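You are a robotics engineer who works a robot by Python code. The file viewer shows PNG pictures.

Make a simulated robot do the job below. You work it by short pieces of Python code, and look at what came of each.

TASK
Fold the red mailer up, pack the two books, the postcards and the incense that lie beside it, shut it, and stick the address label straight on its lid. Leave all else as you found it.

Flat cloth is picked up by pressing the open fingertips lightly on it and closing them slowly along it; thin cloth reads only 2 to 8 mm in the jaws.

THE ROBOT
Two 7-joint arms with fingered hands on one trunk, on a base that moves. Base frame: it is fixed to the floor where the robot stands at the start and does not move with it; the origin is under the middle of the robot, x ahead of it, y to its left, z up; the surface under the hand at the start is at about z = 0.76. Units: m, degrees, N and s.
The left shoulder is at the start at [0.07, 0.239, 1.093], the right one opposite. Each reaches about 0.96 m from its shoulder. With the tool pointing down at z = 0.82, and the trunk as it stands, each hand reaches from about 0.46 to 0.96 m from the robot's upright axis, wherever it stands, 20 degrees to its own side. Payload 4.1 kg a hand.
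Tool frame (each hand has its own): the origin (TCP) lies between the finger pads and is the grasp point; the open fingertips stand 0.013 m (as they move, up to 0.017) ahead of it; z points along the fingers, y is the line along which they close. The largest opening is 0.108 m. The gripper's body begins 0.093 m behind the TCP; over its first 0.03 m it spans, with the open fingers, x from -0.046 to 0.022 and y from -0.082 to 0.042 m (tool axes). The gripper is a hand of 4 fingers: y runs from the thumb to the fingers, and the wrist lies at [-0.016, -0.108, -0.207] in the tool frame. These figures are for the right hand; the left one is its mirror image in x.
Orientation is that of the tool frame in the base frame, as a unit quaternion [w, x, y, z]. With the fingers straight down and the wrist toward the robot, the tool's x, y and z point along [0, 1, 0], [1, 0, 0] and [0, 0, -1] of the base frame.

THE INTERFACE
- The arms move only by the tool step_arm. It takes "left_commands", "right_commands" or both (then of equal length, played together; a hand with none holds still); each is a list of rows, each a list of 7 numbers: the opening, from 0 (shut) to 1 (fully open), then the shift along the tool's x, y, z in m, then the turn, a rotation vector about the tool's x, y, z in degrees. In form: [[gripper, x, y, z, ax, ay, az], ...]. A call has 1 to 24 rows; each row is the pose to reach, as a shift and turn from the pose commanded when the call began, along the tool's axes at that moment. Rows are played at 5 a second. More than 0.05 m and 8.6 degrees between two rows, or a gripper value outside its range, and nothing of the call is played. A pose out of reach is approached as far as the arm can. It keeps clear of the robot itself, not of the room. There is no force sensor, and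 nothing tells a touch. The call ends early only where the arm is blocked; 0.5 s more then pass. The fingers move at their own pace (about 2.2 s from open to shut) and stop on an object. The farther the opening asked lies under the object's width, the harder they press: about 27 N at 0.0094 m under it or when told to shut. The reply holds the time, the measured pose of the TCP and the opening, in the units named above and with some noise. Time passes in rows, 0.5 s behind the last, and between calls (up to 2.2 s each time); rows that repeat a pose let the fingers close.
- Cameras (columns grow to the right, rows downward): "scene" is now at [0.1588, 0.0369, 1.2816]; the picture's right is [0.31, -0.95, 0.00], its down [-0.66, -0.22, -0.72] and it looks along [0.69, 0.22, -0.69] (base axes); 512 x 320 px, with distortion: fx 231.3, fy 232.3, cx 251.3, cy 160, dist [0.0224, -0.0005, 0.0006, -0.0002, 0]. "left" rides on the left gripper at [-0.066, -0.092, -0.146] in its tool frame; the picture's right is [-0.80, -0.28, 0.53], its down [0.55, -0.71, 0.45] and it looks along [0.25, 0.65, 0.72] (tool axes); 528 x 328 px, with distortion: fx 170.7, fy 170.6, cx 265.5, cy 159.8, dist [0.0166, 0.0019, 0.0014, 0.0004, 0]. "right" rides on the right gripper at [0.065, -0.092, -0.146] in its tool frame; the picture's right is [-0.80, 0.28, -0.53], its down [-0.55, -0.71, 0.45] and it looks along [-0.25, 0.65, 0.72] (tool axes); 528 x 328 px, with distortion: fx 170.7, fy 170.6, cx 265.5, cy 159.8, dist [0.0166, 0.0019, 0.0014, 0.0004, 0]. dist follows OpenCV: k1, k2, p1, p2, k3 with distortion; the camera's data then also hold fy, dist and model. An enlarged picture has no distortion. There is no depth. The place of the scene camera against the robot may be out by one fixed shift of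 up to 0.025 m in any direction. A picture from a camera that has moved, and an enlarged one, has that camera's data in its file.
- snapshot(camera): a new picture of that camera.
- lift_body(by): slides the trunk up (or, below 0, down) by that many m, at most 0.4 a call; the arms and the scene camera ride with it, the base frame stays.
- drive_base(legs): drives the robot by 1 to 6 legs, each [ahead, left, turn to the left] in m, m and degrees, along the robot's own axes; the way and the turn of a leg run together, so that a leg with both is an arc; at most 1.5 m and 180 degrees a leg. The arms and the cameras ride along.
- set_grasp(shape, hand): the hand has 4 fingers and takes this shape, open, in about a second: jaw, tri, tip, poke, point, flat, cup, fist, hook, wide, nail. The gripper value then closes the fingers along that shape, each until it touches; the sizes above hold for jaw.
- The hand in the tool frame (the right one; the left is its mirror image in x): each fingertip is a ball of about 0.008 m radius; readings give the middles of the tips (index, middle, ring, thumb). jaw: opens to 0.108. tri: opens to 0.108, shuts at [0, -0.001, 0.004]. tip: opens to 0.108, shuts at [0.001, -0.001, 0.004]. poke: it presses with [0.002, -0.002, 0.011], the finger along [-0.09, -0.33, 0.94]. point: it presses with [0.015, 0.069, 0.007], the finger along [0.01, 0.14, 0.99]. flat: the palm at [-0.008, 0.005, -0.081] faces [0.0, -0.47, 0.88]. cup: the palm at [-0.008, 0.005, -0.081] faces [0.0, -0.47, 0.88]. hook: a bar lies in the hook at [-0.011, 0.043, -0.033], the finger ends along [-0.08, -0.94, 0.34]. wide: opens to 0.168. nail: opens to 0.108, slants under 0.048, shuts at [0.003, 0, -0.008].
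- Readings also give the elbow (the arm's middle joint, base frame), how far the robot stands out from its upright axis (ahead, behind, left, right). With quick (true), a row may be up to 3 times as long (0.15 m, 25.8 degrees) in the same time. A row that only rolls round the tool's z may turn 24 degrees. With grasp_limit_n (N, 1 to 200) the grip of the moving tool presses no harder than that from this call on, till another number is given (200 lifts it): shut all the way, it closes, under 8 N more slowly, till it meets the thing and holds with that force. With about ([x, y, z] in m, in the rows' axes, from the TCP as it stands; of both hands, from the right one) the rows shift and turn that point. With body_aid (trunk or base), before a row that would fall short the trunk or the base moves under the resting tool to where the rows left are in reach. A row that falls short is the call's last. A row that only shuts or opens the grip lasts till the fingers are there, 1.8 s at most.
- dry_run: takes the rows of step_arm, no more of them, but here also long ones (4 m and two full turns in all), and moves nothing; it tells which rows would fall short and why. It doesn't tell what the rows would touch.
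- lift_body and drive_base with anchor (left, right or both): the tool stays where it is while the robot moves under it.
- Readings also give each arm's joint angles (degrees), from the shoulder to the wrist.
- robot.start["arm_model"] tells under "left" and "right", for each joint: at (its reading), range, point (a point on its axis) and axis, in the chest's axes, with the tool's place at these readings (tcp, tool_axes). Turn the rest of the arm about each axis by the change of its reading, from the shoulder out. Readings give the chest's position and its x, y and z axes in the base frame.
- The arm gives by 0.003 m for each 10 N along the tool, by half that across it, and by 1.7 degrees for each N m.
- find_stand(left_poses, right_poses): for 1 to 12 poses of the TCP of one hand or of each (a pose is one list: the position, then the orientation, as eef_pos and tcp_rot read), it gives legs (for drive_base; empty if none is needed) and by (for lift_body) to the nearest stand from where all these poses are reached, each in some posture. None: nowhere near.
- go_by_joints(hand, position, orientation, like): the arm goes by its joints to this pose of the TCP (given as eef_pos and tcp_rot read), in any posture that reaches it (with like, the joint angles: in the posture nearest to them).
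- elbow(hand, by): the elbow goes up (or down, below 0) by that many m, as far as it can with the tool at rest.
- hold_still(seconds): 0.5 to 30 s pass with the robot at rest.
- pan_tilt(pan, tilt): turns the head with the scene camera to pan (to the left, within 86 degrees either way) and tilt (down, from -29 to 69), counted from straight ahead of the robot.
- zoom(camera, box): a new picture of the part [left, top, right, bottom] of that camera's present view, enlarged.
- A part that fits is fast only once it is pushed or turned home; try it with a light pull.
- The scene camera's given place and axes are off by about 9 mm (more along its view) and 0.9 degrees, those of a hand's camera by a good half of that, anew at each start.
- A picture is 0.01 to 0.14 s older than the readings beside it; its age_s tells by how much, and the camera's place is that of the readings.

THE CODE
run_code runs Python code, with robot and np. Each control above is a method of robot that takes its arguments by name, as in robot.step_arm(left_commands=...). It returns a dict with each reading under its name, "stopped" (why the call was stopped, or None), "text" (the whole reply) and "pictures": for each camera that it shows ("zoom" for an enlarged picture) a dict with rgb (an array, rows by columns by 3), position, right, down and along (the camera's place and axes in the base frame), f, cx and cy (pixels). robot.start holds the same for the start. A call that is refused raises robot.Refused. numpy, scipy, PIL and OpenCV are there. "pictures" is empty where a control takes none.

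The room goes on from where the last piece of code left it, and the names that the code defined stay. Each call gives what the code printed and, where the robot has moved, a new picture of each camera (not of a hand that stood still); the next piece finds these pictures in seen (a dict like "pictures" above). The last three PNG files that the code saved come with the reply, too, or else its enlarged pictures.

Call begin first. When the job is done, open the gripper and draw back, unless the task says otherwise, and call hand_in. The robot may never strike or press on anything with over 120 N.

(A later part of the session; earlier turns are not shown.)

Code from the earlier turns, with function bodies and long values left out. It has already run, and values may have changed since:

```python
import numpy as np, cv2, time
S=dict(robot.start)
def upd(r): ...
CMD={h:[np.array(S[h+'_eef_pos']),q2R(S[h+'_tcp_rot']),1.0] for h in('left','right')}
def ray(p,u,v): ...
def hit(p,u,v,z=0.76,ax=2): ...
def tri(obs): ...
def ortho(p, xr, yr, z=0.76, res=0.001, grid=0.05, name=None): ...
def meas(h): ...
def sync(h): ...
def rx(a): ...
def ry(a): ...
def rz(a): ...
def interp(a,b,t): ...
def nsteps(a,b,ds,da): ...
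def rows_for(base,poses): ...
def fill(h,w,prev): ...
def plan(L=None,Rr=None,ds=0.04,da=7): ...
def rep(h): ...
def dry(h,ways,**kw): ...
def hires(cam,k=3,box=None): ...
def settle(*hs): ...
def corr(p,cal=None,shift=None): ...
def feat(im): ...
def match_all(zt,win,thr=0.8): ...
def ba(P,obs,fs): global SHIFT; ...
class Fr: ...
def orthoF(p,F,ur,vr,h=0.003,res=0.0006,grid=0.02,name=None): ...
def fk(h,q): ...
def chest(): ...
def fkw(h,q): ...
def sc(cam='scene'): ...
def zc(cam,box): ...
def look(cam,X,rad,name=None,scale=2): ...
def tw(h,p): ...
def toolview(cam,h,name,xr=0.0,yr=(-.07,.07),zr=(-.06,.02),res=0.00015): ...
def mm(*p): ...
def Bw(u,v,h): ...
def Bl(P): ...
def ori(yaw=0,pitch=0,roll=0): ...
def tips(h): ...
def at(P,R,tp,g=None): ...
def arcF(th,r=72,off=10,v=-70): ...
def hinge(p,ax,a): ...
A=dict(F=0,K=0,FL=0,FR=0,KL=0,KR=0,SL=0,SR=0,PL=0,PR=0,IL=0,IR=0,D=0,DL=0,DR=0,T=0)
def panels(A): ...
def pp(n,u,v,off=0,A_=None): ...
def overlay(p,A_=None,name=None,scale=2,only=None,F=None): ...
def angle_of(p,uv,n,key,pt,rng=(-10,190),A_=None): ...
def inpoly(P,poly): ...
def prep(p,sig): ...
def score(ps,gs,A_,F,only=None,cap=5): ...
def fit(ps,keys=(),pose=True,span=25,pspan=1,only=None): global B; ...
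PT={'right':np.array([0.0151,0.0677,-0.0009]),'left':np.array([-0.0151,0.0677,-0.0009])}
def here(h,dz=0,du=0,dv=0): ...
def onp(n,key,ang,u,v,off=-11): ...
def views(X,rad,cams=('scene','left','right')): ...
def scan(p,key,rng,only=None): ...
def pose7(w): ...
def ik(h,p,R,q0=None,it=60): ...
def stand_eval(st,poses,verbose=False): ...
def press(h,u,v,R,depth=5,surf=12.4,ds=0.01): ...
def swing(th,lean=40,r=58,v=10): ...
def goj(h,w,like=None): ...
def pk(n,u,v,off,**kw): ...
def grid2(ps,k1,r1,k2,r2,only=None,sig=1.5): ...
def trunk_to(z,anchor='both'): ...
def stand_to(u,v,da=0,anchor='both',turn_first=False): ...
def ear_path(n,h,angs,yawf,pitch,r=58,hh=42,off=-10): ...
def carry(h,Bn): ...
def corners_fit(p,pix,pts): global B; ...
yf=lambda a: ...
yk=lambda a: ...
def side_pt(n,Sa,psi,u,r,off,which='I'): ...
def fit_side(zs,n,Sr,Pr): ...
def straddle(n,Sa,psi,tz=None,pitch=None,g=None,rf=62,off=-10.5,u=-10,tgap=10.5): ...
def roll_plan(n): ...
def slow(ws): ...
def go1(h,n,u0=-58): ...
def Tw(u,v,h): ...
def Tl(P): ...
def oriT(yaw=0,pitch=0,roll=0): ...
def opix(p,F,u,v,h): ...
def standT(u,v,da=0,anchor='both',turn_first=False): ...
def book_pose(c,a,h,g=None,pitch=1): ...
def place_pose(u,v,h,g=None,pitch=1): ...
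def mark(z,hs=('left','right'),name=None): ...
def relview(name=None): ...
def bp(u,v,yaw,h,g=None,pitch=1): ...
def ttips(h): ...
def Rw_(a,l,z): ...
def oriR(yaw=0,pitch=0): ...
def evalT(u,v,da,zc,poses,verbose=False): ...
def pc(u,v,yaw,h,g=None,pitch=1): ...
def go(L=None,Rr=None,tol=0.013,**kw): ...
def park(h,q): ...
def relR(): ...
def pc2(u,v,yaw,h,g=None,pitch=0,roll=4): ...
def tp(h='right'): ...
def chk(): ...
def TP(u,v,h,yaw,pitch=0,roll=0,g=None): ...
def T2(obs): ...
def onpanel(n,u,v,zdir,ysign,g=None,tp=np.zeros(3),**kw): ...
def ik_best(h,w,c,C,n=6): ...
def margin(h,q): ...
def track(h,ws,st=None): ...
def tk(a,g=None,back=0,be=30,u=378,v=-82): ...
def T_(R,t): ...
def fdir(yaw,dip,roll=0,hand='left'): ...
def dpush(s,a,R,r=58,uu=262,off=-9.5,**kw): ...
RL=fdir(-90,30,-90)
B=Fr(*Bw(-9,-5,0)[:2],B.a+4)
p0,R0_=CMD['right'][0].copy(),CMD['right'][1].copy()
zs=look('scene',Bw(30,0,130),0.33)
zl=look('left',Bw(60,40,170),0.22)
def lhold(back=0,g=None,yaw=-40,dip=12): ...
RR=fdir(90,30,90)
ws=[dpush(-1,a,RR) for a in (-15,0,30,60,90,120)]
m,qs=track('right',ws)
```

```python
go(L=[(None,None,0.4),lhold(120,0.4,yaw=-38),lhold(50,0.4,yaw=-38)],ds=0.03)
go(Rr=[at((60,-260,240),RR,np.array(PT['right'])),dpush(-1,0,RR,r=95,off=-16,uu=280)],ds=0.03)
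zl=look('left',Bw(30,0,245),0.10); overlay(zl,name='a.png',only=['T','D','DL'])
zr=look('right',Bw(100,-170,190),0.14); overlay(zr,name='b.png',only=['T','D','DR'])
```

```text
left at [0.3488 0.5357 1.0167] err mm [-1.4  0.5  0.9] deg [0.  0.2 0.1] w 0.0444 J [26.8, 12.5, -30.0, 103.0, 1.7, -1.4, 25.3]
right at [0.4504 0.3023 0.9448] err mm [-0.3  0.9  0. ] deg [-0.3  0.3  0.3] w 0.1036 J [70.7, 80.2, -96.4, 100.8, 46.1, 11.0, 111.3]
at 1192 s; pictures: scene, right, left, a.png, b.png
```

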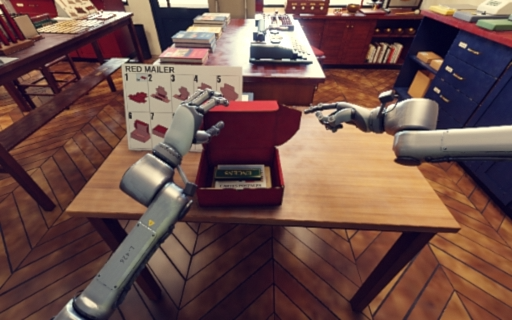

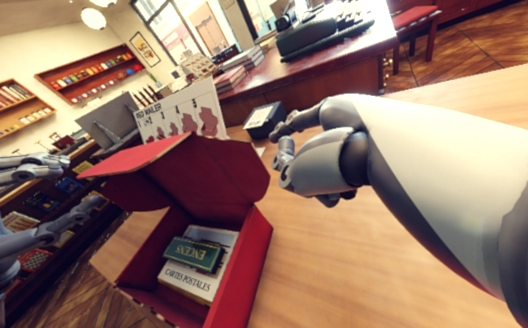

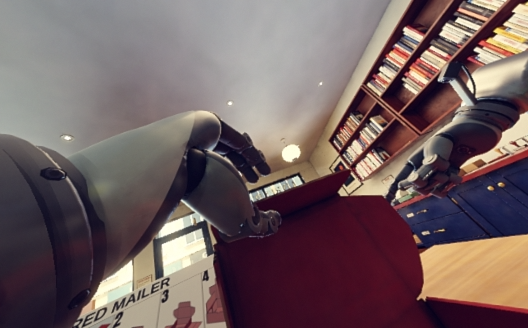

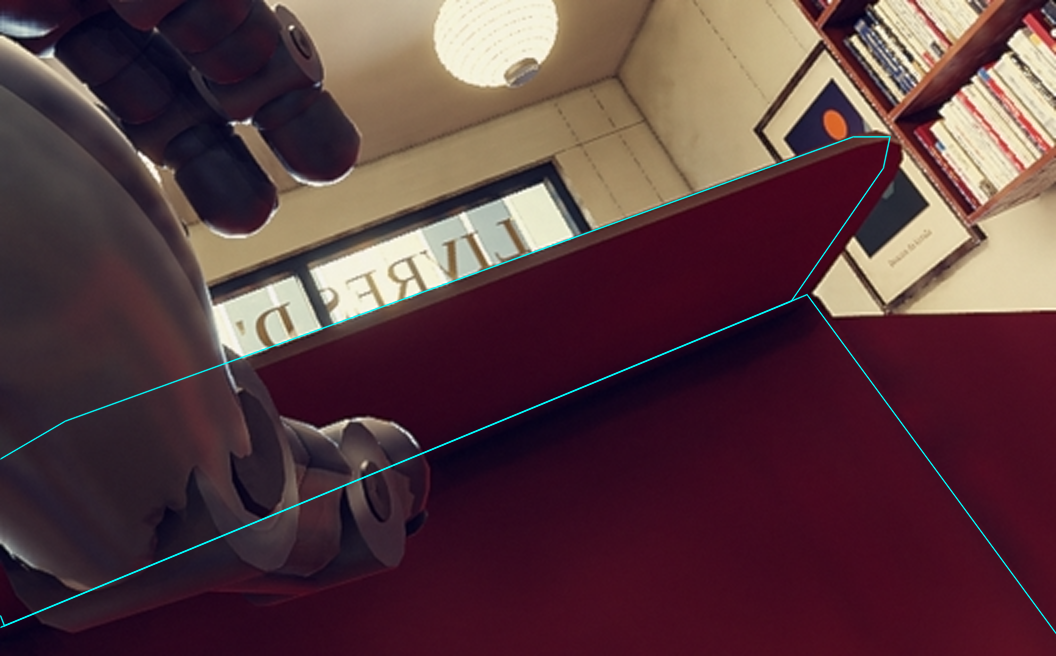

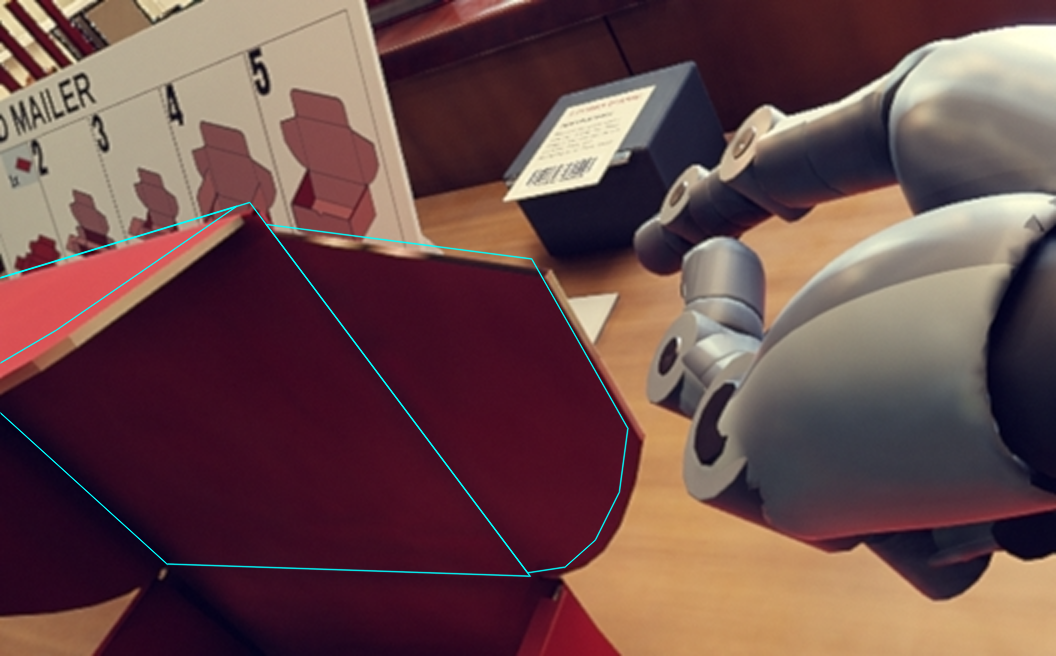

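```python
go(L=[lhold(0,0.4,yaw=-38)],ds=0.012)
go(L=[lhold(0,0.0,yaw=-38)],grasp_limit_n=18); upd(robot.hold_still(seconds=1.0)); tp('left')
go(Rr=[dpush(-1,0,RR,r=60,off=-17,uu=265)],ds=0.012)
go(Rr=[dpush(-1,a,RR,r=60,uu=265) for a in range(0,61,6)],ds=0.006)
A['DR']=55
zs=look('scene',Bw(30,0,130),0.33)
fit([zs],('DR',),True,span=12,pspan=0.6,only=['F','K','DR','T','D','SR','B'])
overlay(zs,name='a.png')
```

```text
left at [0.3963 0.5135 1.0163] err mm [ 0.6 -1.   0.5] deg [ 0.  -0.4  0.2] w 0.0444 J [31.9, 8.0, -29.6, 93.4, 2.4, 2.1, 23.0]
left at [0.3964 0.514  1.0167] err mm [ 0.7 -0.5  0.9] deg [ 0.1 -0.3  0.3] w 0.0 J [31.9, 7.9, -29.6, 93.4, 2.4, 2.1, 23.0]
t 1197.6 w 0.0 tips [[-10.0, 4.1, 5.7], [9.7, 2.8, 4.1], [28.3, 0.7, 0.0], [-0.9, -11.3, 3.0]] h [259.8, 258.9, 257.7, 245.3] u [165.7, 175.1, 181.8, 165.9]
right at [0.4431 0.3344 0.9291] err mm [ 0.6 -1.  -0.6] deg [-0.4  0.1  0.1] w 0.1036 J [62.5, 76.6, -84.8, 102.6, 47.6, 3.6, 106.8]
right at [0.3776 0.3396 0.9332] err mm [ 2.5 -2.  -1. ] deg [-0.3  0.2 -0.3] w 0.1036 J [42.7, 77.8, -61.4, 115.7, 39.3, -9.3, 108.7]
moved [-1.8 -3.  -0.9] B [0.3545 0.4945] 12.62 {'DR': 55.0}
at 1204 s; pictures: scene, right, left, a.png
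```

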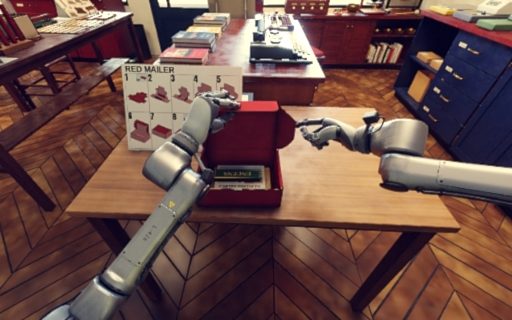

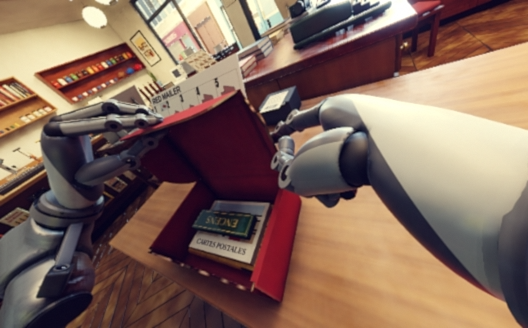

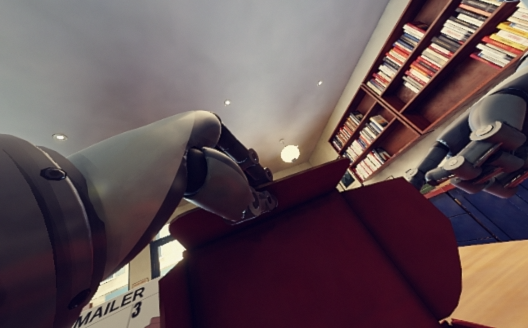

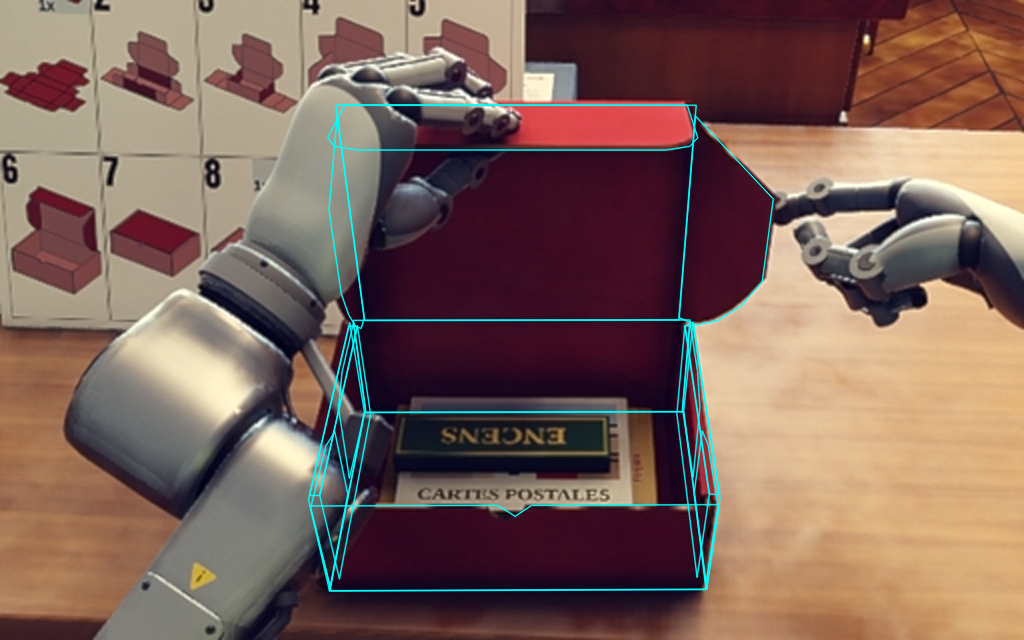

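```python
B=Fr(*Bw(-1,3.5,0)[:2],B.a-0.8)
go(Rr=[dpush(-1,a,RR,r=58,uu=268) for a in (66,74,82,90,100,110)],ds=0.008)
A['DR']=107
zs=look('scene',Bw(30,0,130),0.33)
fit([zs],('DR',),False,span=12,only=['DR'])
overlay(zs,name='a.png')
z2=look('scene',Bw(60,-110,150),0.14); overlay(z2,name='b.png',only=['DR','D'])
```

```text
right at [0.3506 0.3841 0.9371] err mm [ 2.6 -0.9 -0.8] deg [-0.  -0.  -0.2] w 0.1036 J [39.1, 71.5, -55.1, 119.8, 33.0, -19.0, 112.2]
moved [0 0 0] B [0.3528 0.4977] 11.82 {'DR': 111.0}
at 1207 s; pictures: scene, right, a.png, b.png
```

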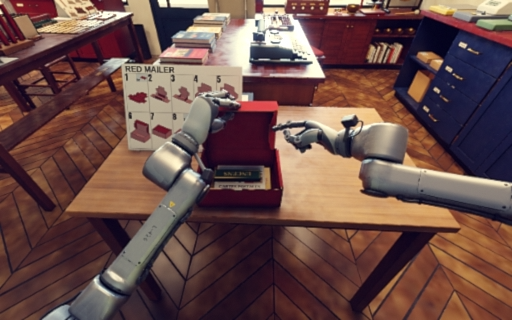

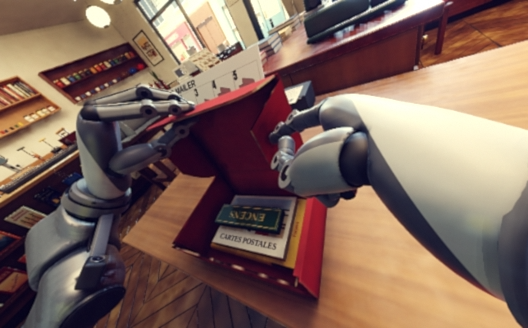

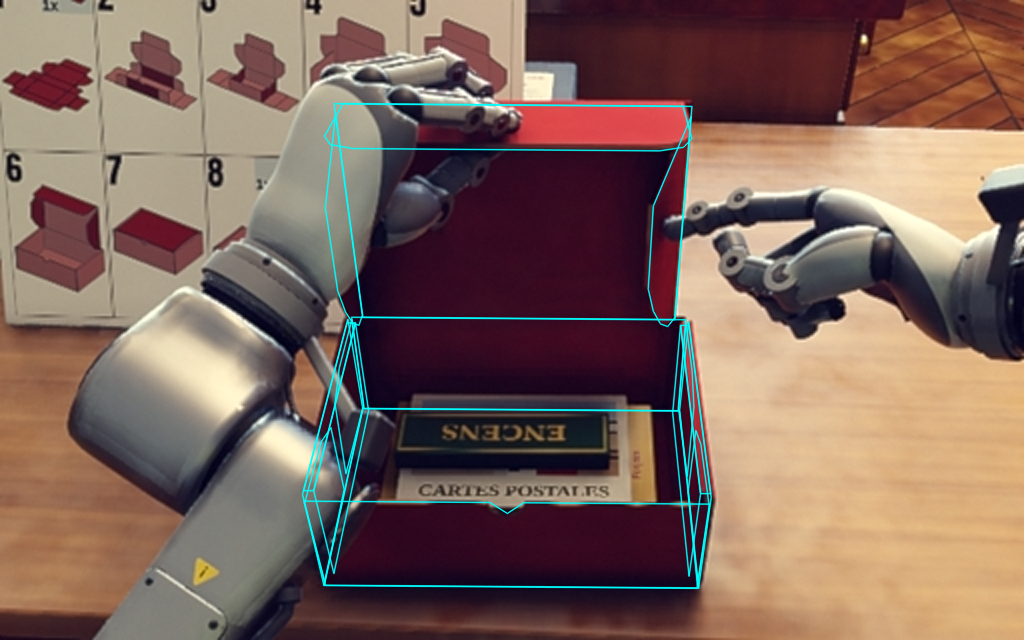

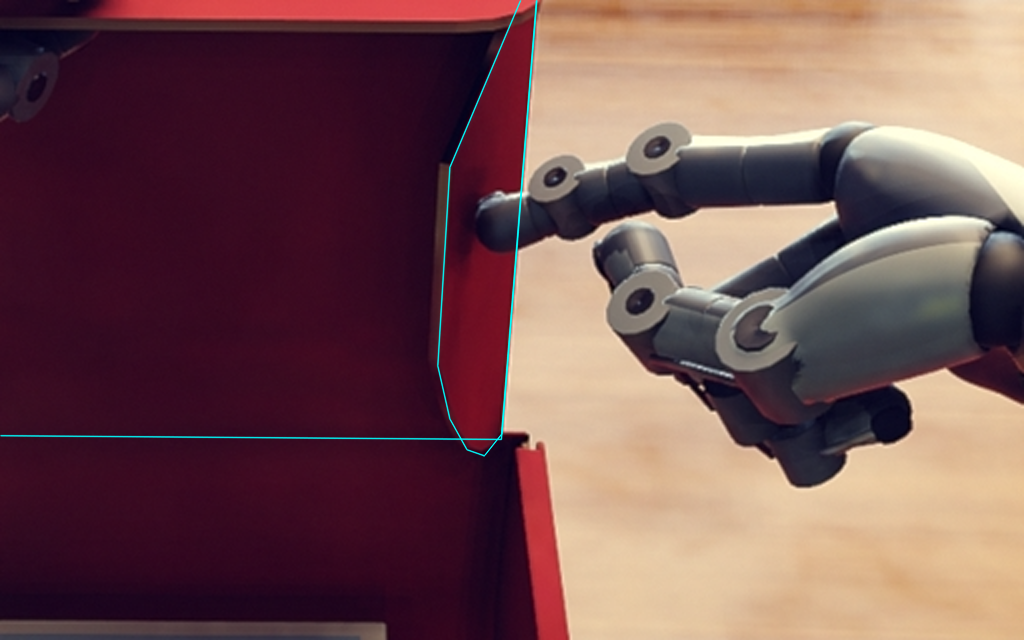

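```python
go(Rr=[dpush(-1,118.5,RR,r=58,uu=268)],ds=0.008)
upd(robot.hold_still(seconds=8))
go(Rr=[dpush(-1,a,RR,r=58,uu=268) for a in (110,100,90,80)]+[dpush(-1,80,RR,r=58,uu=268,off=-50)],ds=0.012)
p0,R0_=CMD['left'][0].copy(),CMD['left'][1].copy()
go(L=[(None,None,0.35)]); upd(robot.hold_still(seconds=0.6))
d=B.R@rz(-38)@np.array([1,0,0.])
go(L=[(p0-d*0.06,R0_,0.35)],ds=0.015)
go(L=[(p0-d*0.13+B.R@[0,0.10,0],R0_,0.35)],ds=0.03)
A['DR']=93
zs=look('scene',Bw(30,0,130),0.33)
fit([zs],('D','T','DL','DR'),True,span=6,pspan=0.3)
overlay(zs,name='a.png')
z2=look('scene',Bw(60,0,150),0.18); overlay(z2,name='b.png',only=['DR','D','DL'])
```

```text
right at [0.3503 0.3924 0.9366] err mm [ 1.8 -1.3 -1.2] deg [-0.  -0.  -0.2] w 0.0 J [39.6, 70.3, -55.2, 119.6, 32.7, -20.1, 112.3]
right at [0.3695 0.3169 0.9364] err mm [-2.  -1.2 -0.9] deg [-0.1  0.  -0.1] w 0.0 J [41.1, 81.3, -61.1, 117.1, 42.0, -6.6, 106.3]
left at [0.3967 0.5154 1.0169] err mm [1.  0.9 1.1] deg [ 0.1 -0.3  0.2] w 0.0374 J [32.0, 8.0, -29.6, 93.3, 2.4, 2.1, 23.0]
left at [0.3431 0.5405 1.0157] err mm [ 1.3 -0.5 -0.1] deg [ 0.1 -0.3  0.2] w 0.037 J [25.8, 13.5, -29.9, 103.9, 1.8, -0.5, 25.3]
left at [0.2579 0.6689 1.0164] err mm [-0.6 -0.8  0.6] deg [ 0.1 -0.2  0.1] w 0.037 J [17.2, 33.5, -24.6, 113.1, 8.5, 7.1, 33.0]
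moved [-3.1 -0.5  0.3] B [0.3499 0.4966] 12.12 {'D': -1.2, 'T': 83.6, 'DL': 93.0, 'DR': 96.4}
at 1223 s; pictures: scene, right, left, a.png, b.png
```

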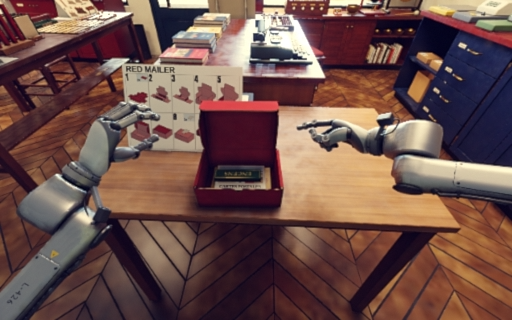

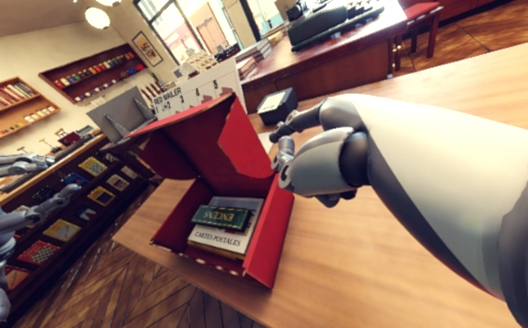

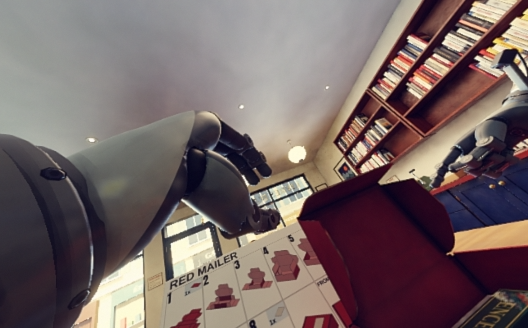

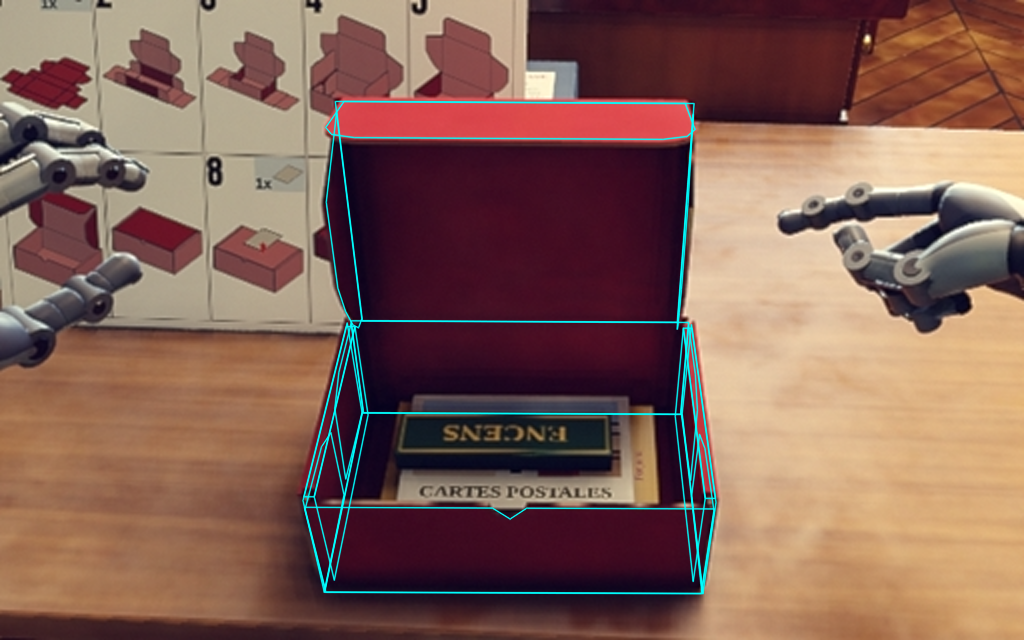

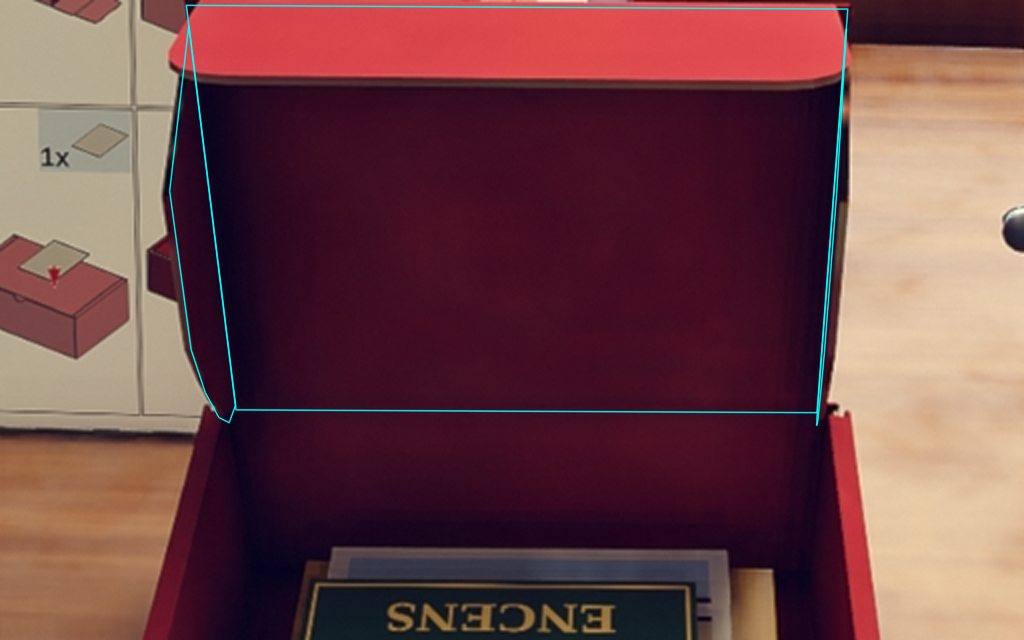

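```python
B=Fr(*Bw(2.5,0,0)[:2],B.a); A.update(D=0.5,T=85,DL=92,DR=95)
upd(robot.set_grasp(shape='point',hand='left')); CMD['left'][2]=1; settle('left')
RD=fdir(90,70,90); print(np.round(B.R.T@RD,2))
RD=ori(80,10,0)
def lidp(D,off=-9.5,uu=303,v=-35,R=None,**kw): return at(pk('D',uu,v,off,D=D,**kw),RD if R is None else R,np.array(PT['right']))
RF=fdir(-20,45,0)
def lf(u,v,h): return at((u,v,h),RF,np.array(PT['left']))
m,qs=track('right',[lidp(d) for d in (-10,0,20,40,60,80,95)]); print(m,np.round(qs[0]),np.round(qs[-1]))
m,qs=track('left',[lf(-97,45,55),lf(-100,45,130),lf(-70,45,120)]); print(m,np.round(qs[0]),np.round(qs[-1]))
W=[at((130,-200,290),RD,np.array(PT['right'])),lidp(0,-30,uu=360),lidp(0,-22)]+[lidp(d) for d in range(0,96,15)]
r=dry('right',W)
r=dry('left',[lf(-140,140,200),lf(-125,45,70),lf(-97,45,55),lf(-110,45,130),lf(-70,45,120)])
```

```text
[[-0.    1.    0.  ]
 [ 0.94 -0.    0.34]
 [ 0.34  0.   -0.94]]
35.37485697750279 [ 71.  39. -37.  58.  98. -76. -47.] [ 44.  56. -42. 109.  88. -56. -24.]
23.0456421709754 [ 12.  31. -55. 108. -50. -32.  80.] [ 20.  32. -55. 115. -35. -40.  70.]
every row is in reach
right fingertips at the last pose, as now bent (base frame): [[0.316, 0.452, 0.866], [0.345, 0.37, 0.913], [0.361, 0.365, 0.919], [0.322, 0.415, 0.89]]
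every row is in reach
left fingertips at the last pose, as now bent (base frame): [[0.275, 0.527, 0.88], [0.185, 0.566, 0.866], [0.179, 0.583, 0.873], [0.232, 0.537, 0.877]]
at 1225 s; pictures: scene, left
```

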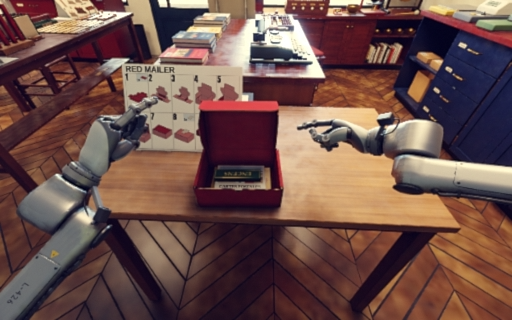

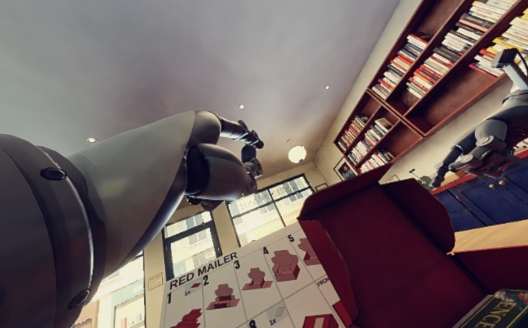

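```python
RD=ori(92,10,0)
go(L=[lf(-140,140,200),lf(-125,45,70),lf(-99,45,55)],ds=0.03)
go(Rr=[at((70,-200,280),RD,np.array(PT['right'])),at((135,-150,290),RD,np.array(PT['right'])),lidp(0,-28,uu=360),lidp(0,-22)],ds=0.03)
go(Rr=[lidp(d) for d in range(0,31,5)],ds=0.012)
A['D']=30
zs=look('scene',Bw(30,0,130),0.33)
fit([zs],('D','T'),False,span=6,only=['T','D','DL','DR'])
overlay(zs,name='a.png')
z2=look('scene',Bw(60,0,110),0.18,name='b.png')
```

```text
left at [0.2007 0.5422 0.7674] err mm [-0.7  0.4  0.9] deg [-0.2 -0.1  0. ] w 0.1035 J [-2.1, 12.7, -38.2, 113.5, -22.9, -24.7, 31.5]
right at [0.5232 0.2886 1.0327] err mm [  11.3 -139.5   65.1] deg [-0.2  0.6  0.7] w 0.0 J [78.6, 42.3, -21.6, 37.0, 95.4, -103.8, -69.5]
right at [0.5232 0.2886 1.0327] err mm [  11.3 -139.5   65.1] deg [-0.2  0.6  0.7] w 0.0 J [78.6, 42.3, -21.6, 37.0, 95.4, -103.8, -69.5]
Traceback (most recent call last):
  File "code165", line 3, in <module>
    go(Rr=[at((70,-200,280),RD,np.array(PT['right'])),at((135,-150,290),RD,np.array(PT['right'])),lidp(0,-28,uu=360),lidp(0,-22)],ds=0.03)
    ~~^^^^^^^^^^^^^^^^^^^^^^^^^^^^^^^^^^^^^^^^^^^^^^^^^^^^^^^^^^^^^^^^^^^^^^^^^^^^^^^^^^^^^^^^^^^^^^^^^^^^^^^^^^^^^^^^^^^^^^^^^^^^^^^^^^^^
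  File "code107", line 9, in go
    rep(h); txt=LAST['r']['text']; sync(h); raise RuntimeError('fell short: '+h+' '+txt[:300])
                                            ^^^^^^^^^^^^^^^^^^^^^^^^^^^^^^^^^^^^^^^^^^^^^^^^^^
RuntimeError: fell short: right time_s: 1234.0
left_eef_pos: [0.2004, 0.5421, 0.7674]
left_tcp_rot: [0.29, 0.696, 0.607, 0.251]
left_grip_width: 0.1035
left_shape: point
left_fingertips: [[-0.0152, 0.0673, 0.0], [0.0096, -0.0077, -0.0601], [0.0276, -0.0095, -0.0682], [-0.0105, 0.0343, -0.0298]]
left_joint angles: [-2.1, 12.9, -38.
at 1234 s; pictures: scene, right, left
```

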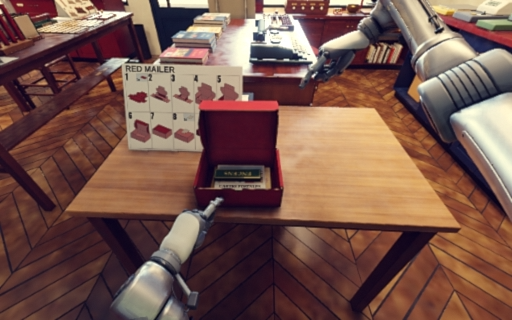

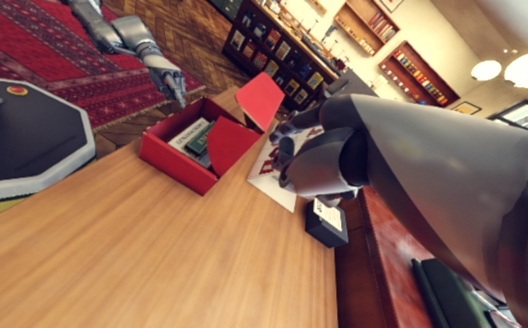

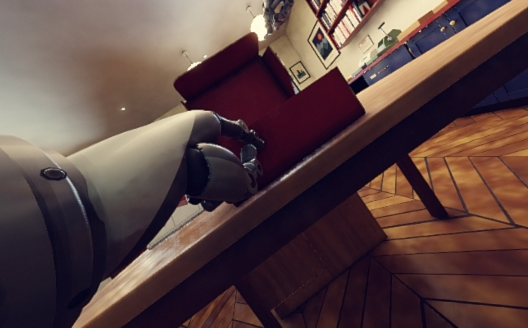

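```python
settle('left','right')
r=upd(robot.drive_base(legs=[[0.06,0,0]],anchor='both')); settle('left','right'); rep('left'); rep('right')
print(np.round(tips('left')[0]),np.round(tips('right')[0]))
RD=ori(90,18,0)
W=[lidp(0,-28,uu=350),lidp(0,-22)]+[lidp(d) for d in range(0,96,15)]
r=dry('right',W)
r=dry('left',[lf(-99,45,55),lf(-110,45,130),lf(-70,45,120)])
```

```text
left at [0.2    0.5428 0.7659] err mm [0. 0. 0.] deg [0. 0. 0.] w 0.1035 J [-3.2, 12.9, -38.8, 114.6, -24.2, -24.8, 32.0]
right at [0.5235 0.2893 1.0331] err mm [0. 0. 0.] deg [0. 0. 0.] w 0.0 J [77.5, 43.0, -21.1, 39.2, 96.4, -105.0, -68.1]
[-100.   46.   54.] [ 105. -174.  286.]
every row is in reach
right fingertips at the last pose, as now bent (base frame): [[0.321, 0.456, 0.862], [0.363, 0.374, 0.898], [0.38, 0.371, 0.904], [0.333, 0.417, 0.88]]
every row is in reach
left fingertips at the last pose, as now bent (base frame): [[0.277, 0.525, 0.881], [0.185, 0.564, 0.869], [0.18, 0.581, 0.874], [0.232, 0.536, 0.878]]
at 1236 s; pictures: scene
```

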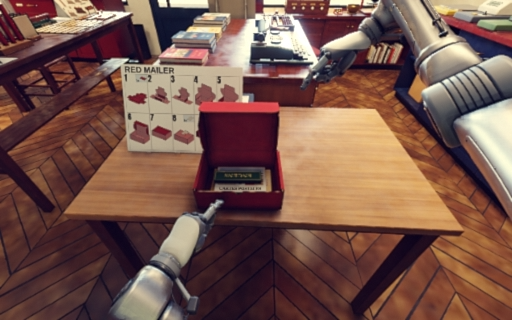

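```python
print(r['text'][:10]); print(S['robot x, y, heading'])
go(Rr=[lidp(0,-26,uu=350),lidp(0,-20)],ds=0.02)
go(Rr=[lidp(d) for d in range(0,31,5)],ds=0.012)
A['D']=30
zs=look('scene',Bw(30,0,130),0.33)
fit([zs],('D','T'),False,span=6,only=['T','D','DL','DR'])
overlay(zs,name='a.png')
z2=look('scene',Bw(60,0,110),0.18,name='b.png')
```

```text
every row 
[-0.313, 0.3442, 19.9]
right at [0.5099 0.4287 0.9574] err mm [ 2.6 -0.3 -1.2] deg [ 0.1 -1.1 -0.9] w 0.0 J [69.3, 38.1, -30.6, 52.8, 105.1, -81.1, -61.0]
right at [0.4318 0.4121 0.9505] err mm [ 3.9  0.1 -1.6] deg [ 0.4 -0.9 -1.2] w 0.0 J [56.8, 47.9, -30.5, 83.7, 106.0, -72.5, -45.9]
moved [0 0 0] B [0.3523 0.4971] 12.12 {'D': 24.9, 'T': 82.6}
at 1244 s; pictures: scene, right, a.png, b.png
```

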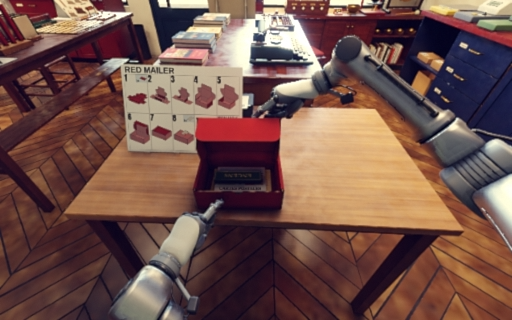

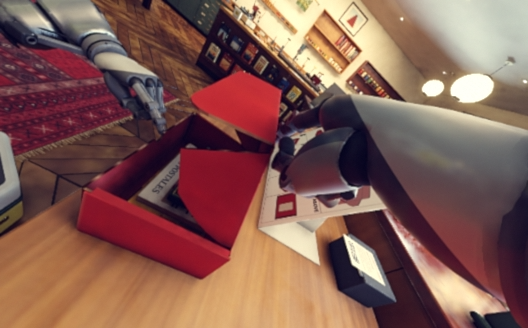

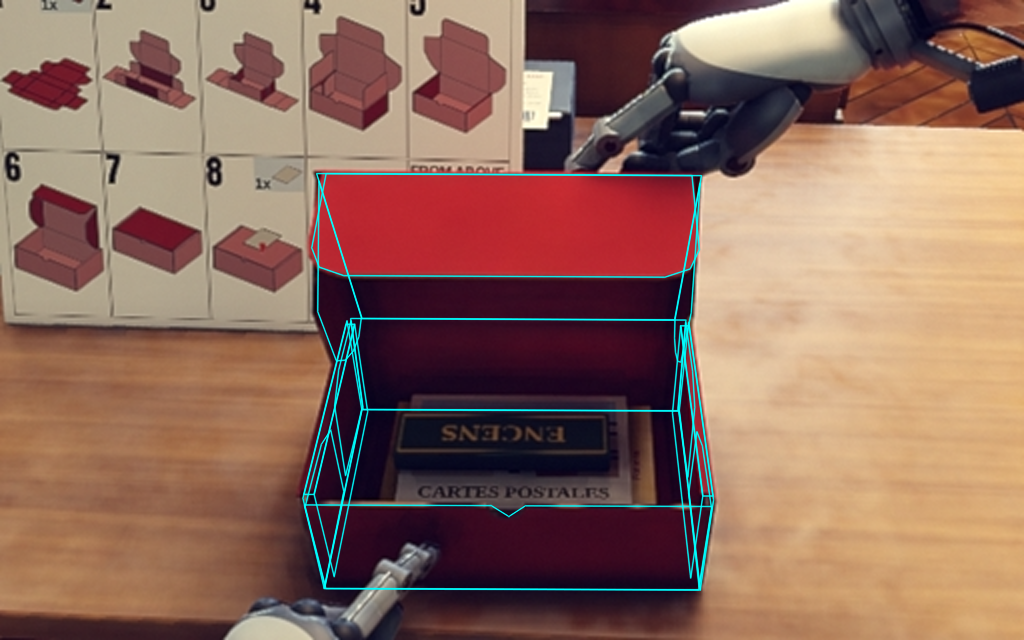

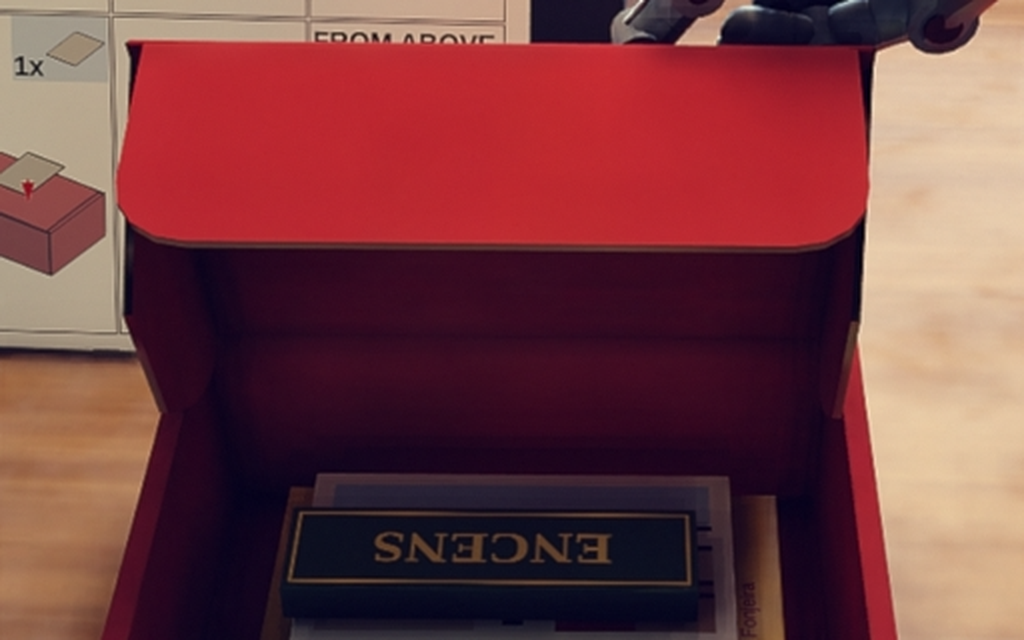

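```python
z2=look('scene',Bw(45,112,100),0.06,name='a.png')
z3=look('scene',Bw(45,-112,100),0.06,name='b.png')
z4=look('right',Bw(30,0,100),0.16,name='c.png')
tp('right')
```

```text
t 1243.7 w 0.0 tips [[13.1, 68.0, -0.5], [-11.1, -6.5, -60.9], [-26.9, -11.1, -67.7], [11.5, 34.0, -29.9]] h [212.0, 246.5, 251.8, 229.3] u [168.5, 194.3, 210.2, 170.9]
at 1244 s; pictures: a.png, b.png, c.png
```

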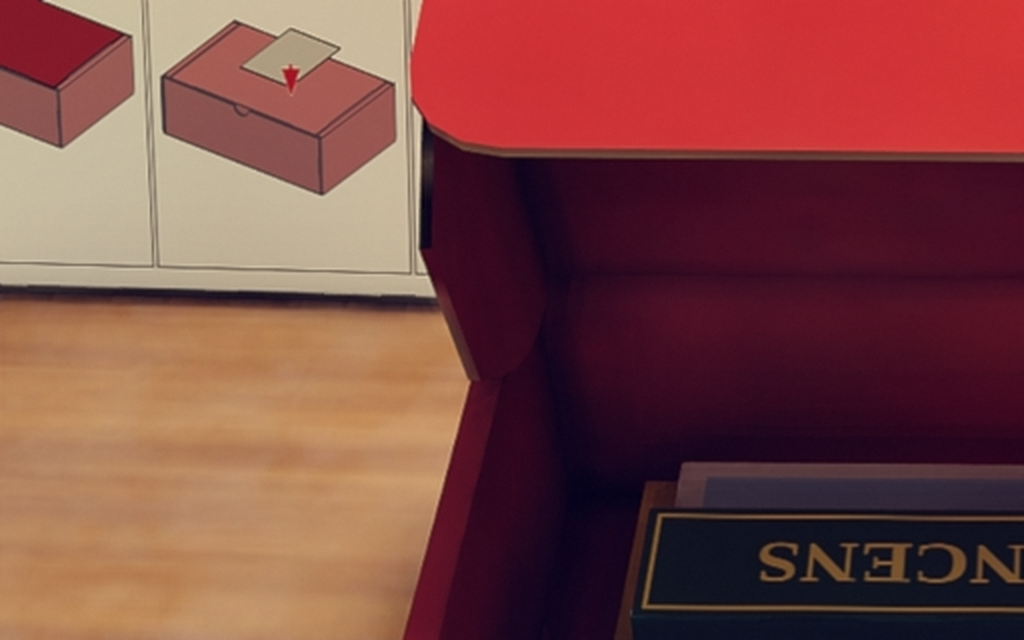

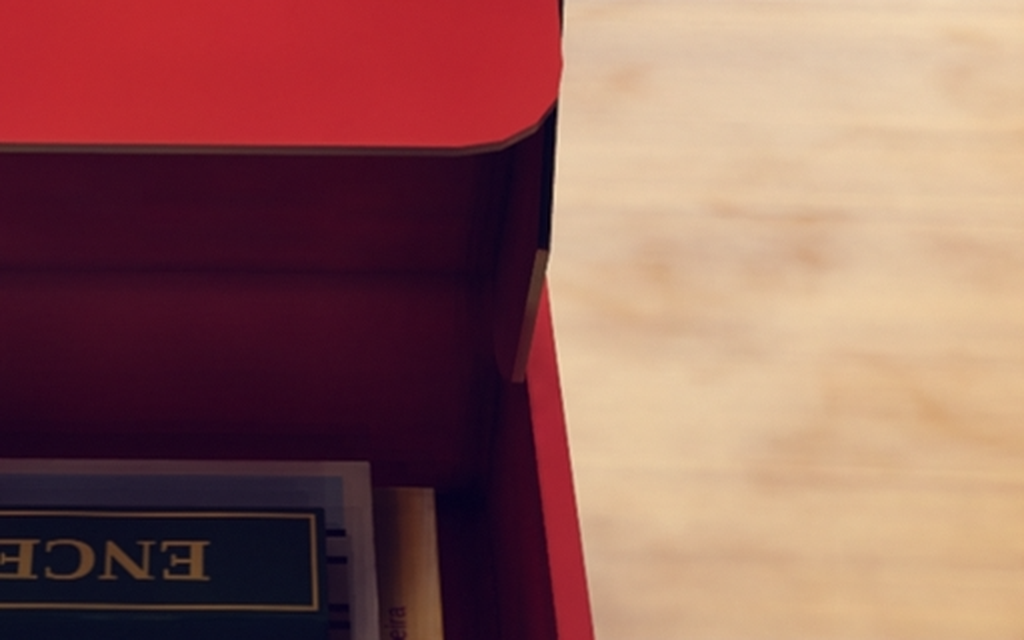

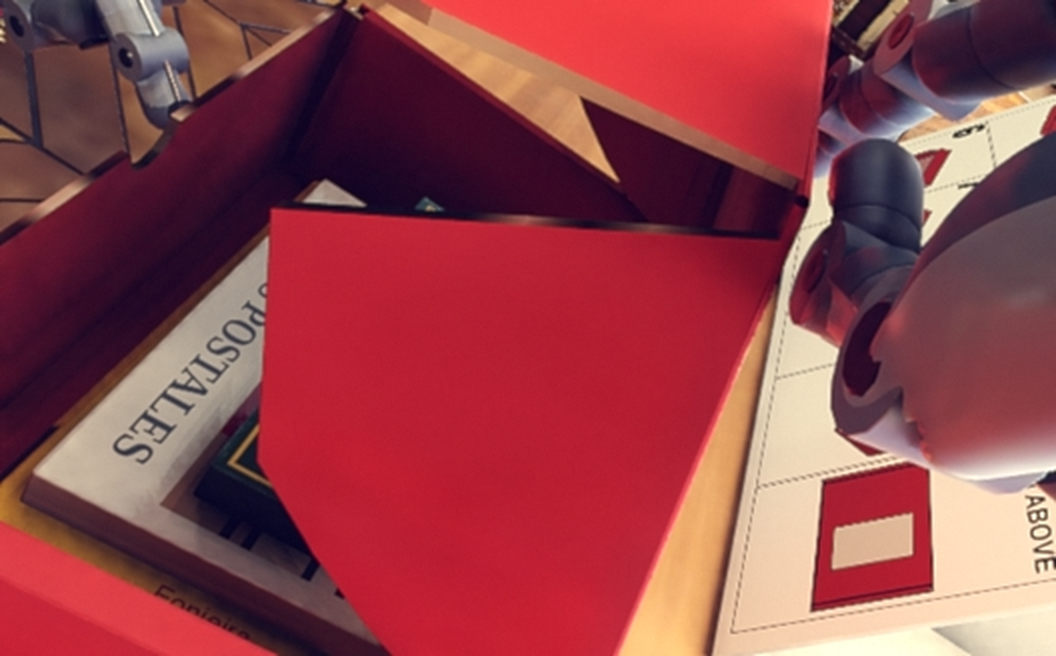

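```python
A['T']=84
for d in (35,40,45,50):
    go(Rr=[lidp(d,uu=300)],ds=0.012)
    p,R=meas('right')
    if np.linalg.norm(p-CMD['right'][0])>0.007: break
A['D']=d-5
zs=look('scene',Bw(0,0,130),0.33)
fit([zs],('D','T'),False,span=6,only=['T','D','DL','DR'])
overlay(zs,name='a.png')
z2=look('scene',Bw(10,112,100),0.08,name='b.png')
```

```text
right at [0.4227 0.4112 0.943 ] err mm [ 4.   1.2 -1.7] deg [ 0.5 -0.8 -1.2] w 0.0 J [55.3, 48.3, -30.5, 86.1, 105.7, -71.5, -45.1]
right at [0.4118 0.4102 0.9394] err mm [3.2 2.4 0.3] deg [ 0.2 -0.9 -1.2] w 0.1036 J [53.7, 49.0, -30.4, 88.9, 105.2, -70.5, -44.0]
right at [0.4024 0.4078 0.932 ] err mm [ 3.4  2.  -0.7] deg [ 0.2 -0.9 -1.2] w 0.1036 J [52.1, 49.6, -30.3, 91.3, 104.8, -69.5, -43.2]
right at [0.3931 0.4065 0.9231] err mm [ 3.1  2.7 -2.3] deg [ 0.2 -0.9 -1.2] w 0.0 J [50.6, 50.1, -30.3, 93.5, 104.3, -68.5, -42.5]
moved [0 0 0] B [0.3523 0.4971] 12.12 {'D': 45.8, 'T': 88.0}
at 1246 s; pictures: scene, right, a.png, b.png
```

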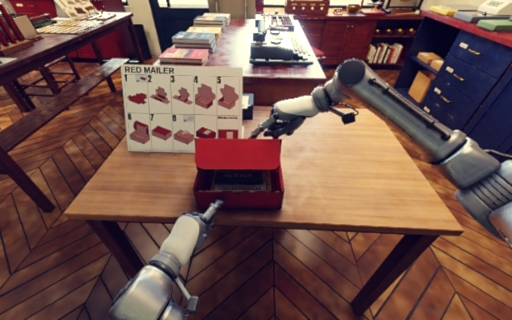

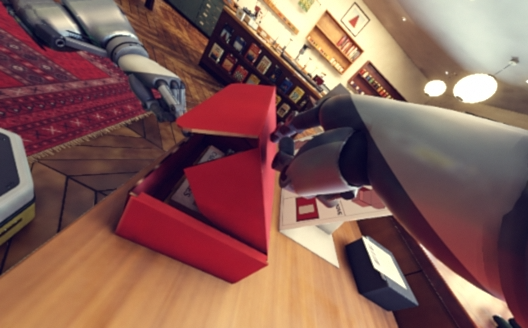

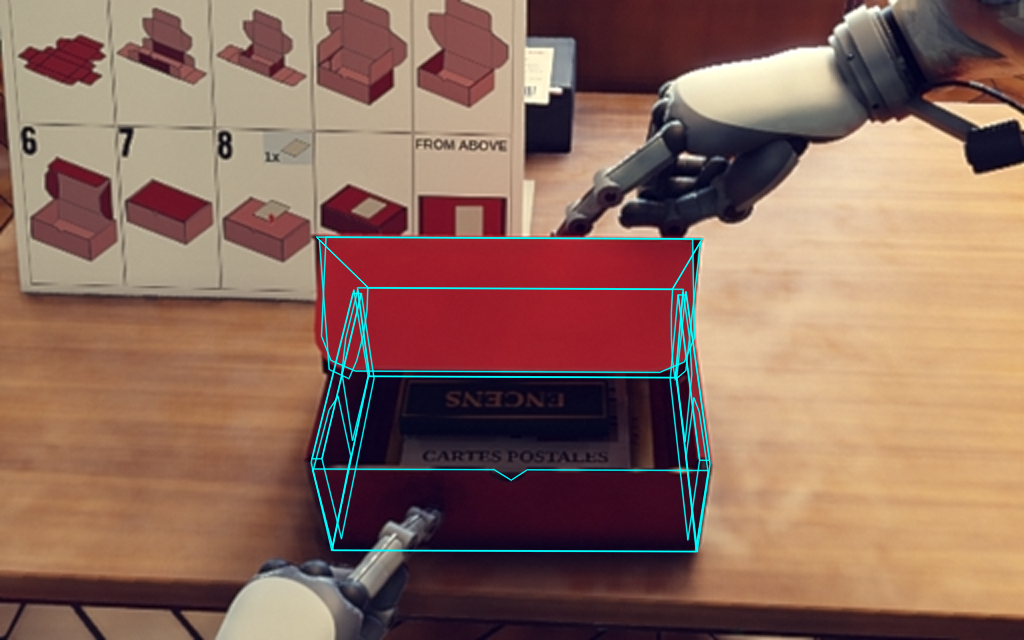

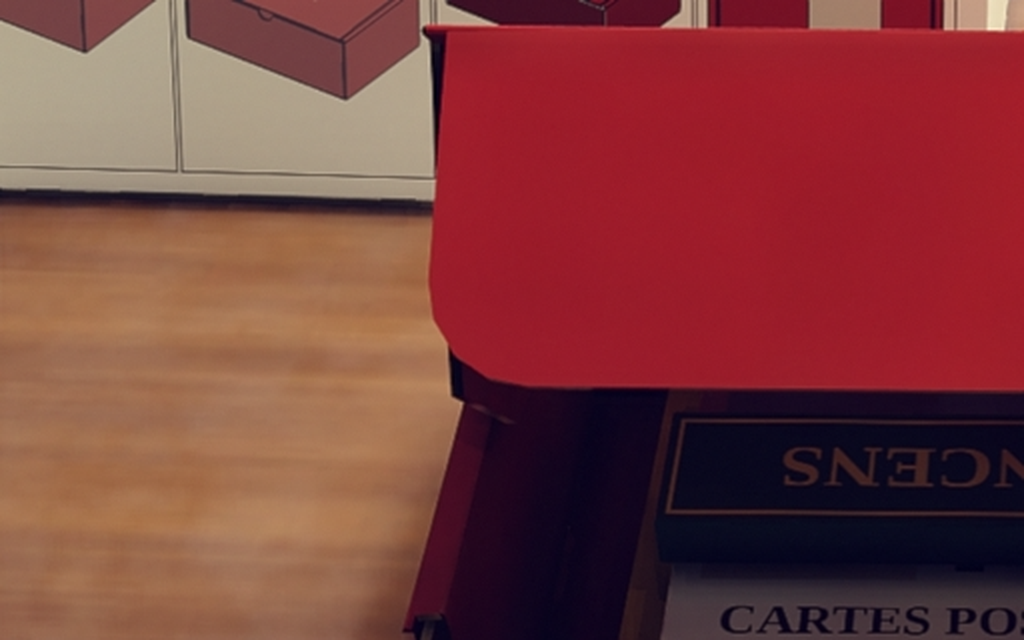

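```python
A['T']=85
go(Rr=[lidp(d,uu=298) for d in (55,60,65)],ds=0.012)
go(L=[lf(-120,40,70),lf(-125,30,140)],ds=0.02)
A['D']=61
zs=look('scene',Bw(0,0,130),0.25); zr=look('right',Bw(-40,-20,120),0.20); zl=look('left',Bw(-60,0,120),0.14)
fit([zs,zr],('D','T'),False,span=5,only=['T','D','DR'])
overlay(zs,name='a.png'); overlay(zr,name='b.png',only=['T','D','DR','F','SR']); overlay(zl,name='c.png',only=['T','D','F'])
print(np.round(pk('T',405,0,0)),np.round(pk('T',327,0,0)),np.round(pk('F',-167,0,0)))
```

```text
right at [0.374  0.4018 0.8956] err mm [ 5.   2.5 -2.5] deg [ 0.5 -0.9 -1.1] w 0.0 J [46.4, 50.6, -30.5, 97.9, 102.7, -65.9, -42.2]
left at [0.1803 0.5222 0.8528] err mm [1.2 0.6 1.3] deg [-0.2 -0.1  0. ] w 0.1035 J [0.6, 13.9, -43.4, 129.1, -22.2, -42.5, 29.9]
moved [0 0 0] B [0.3523 0.4971] 12.12 {'D': 62.3, 'T': 76.5}
[-102.    0.  119.] [-45.   0. 173.] [-86.   0.  87.]
at 1250 s; pictures: scene, right, left, a.png, b.png, c.png
```

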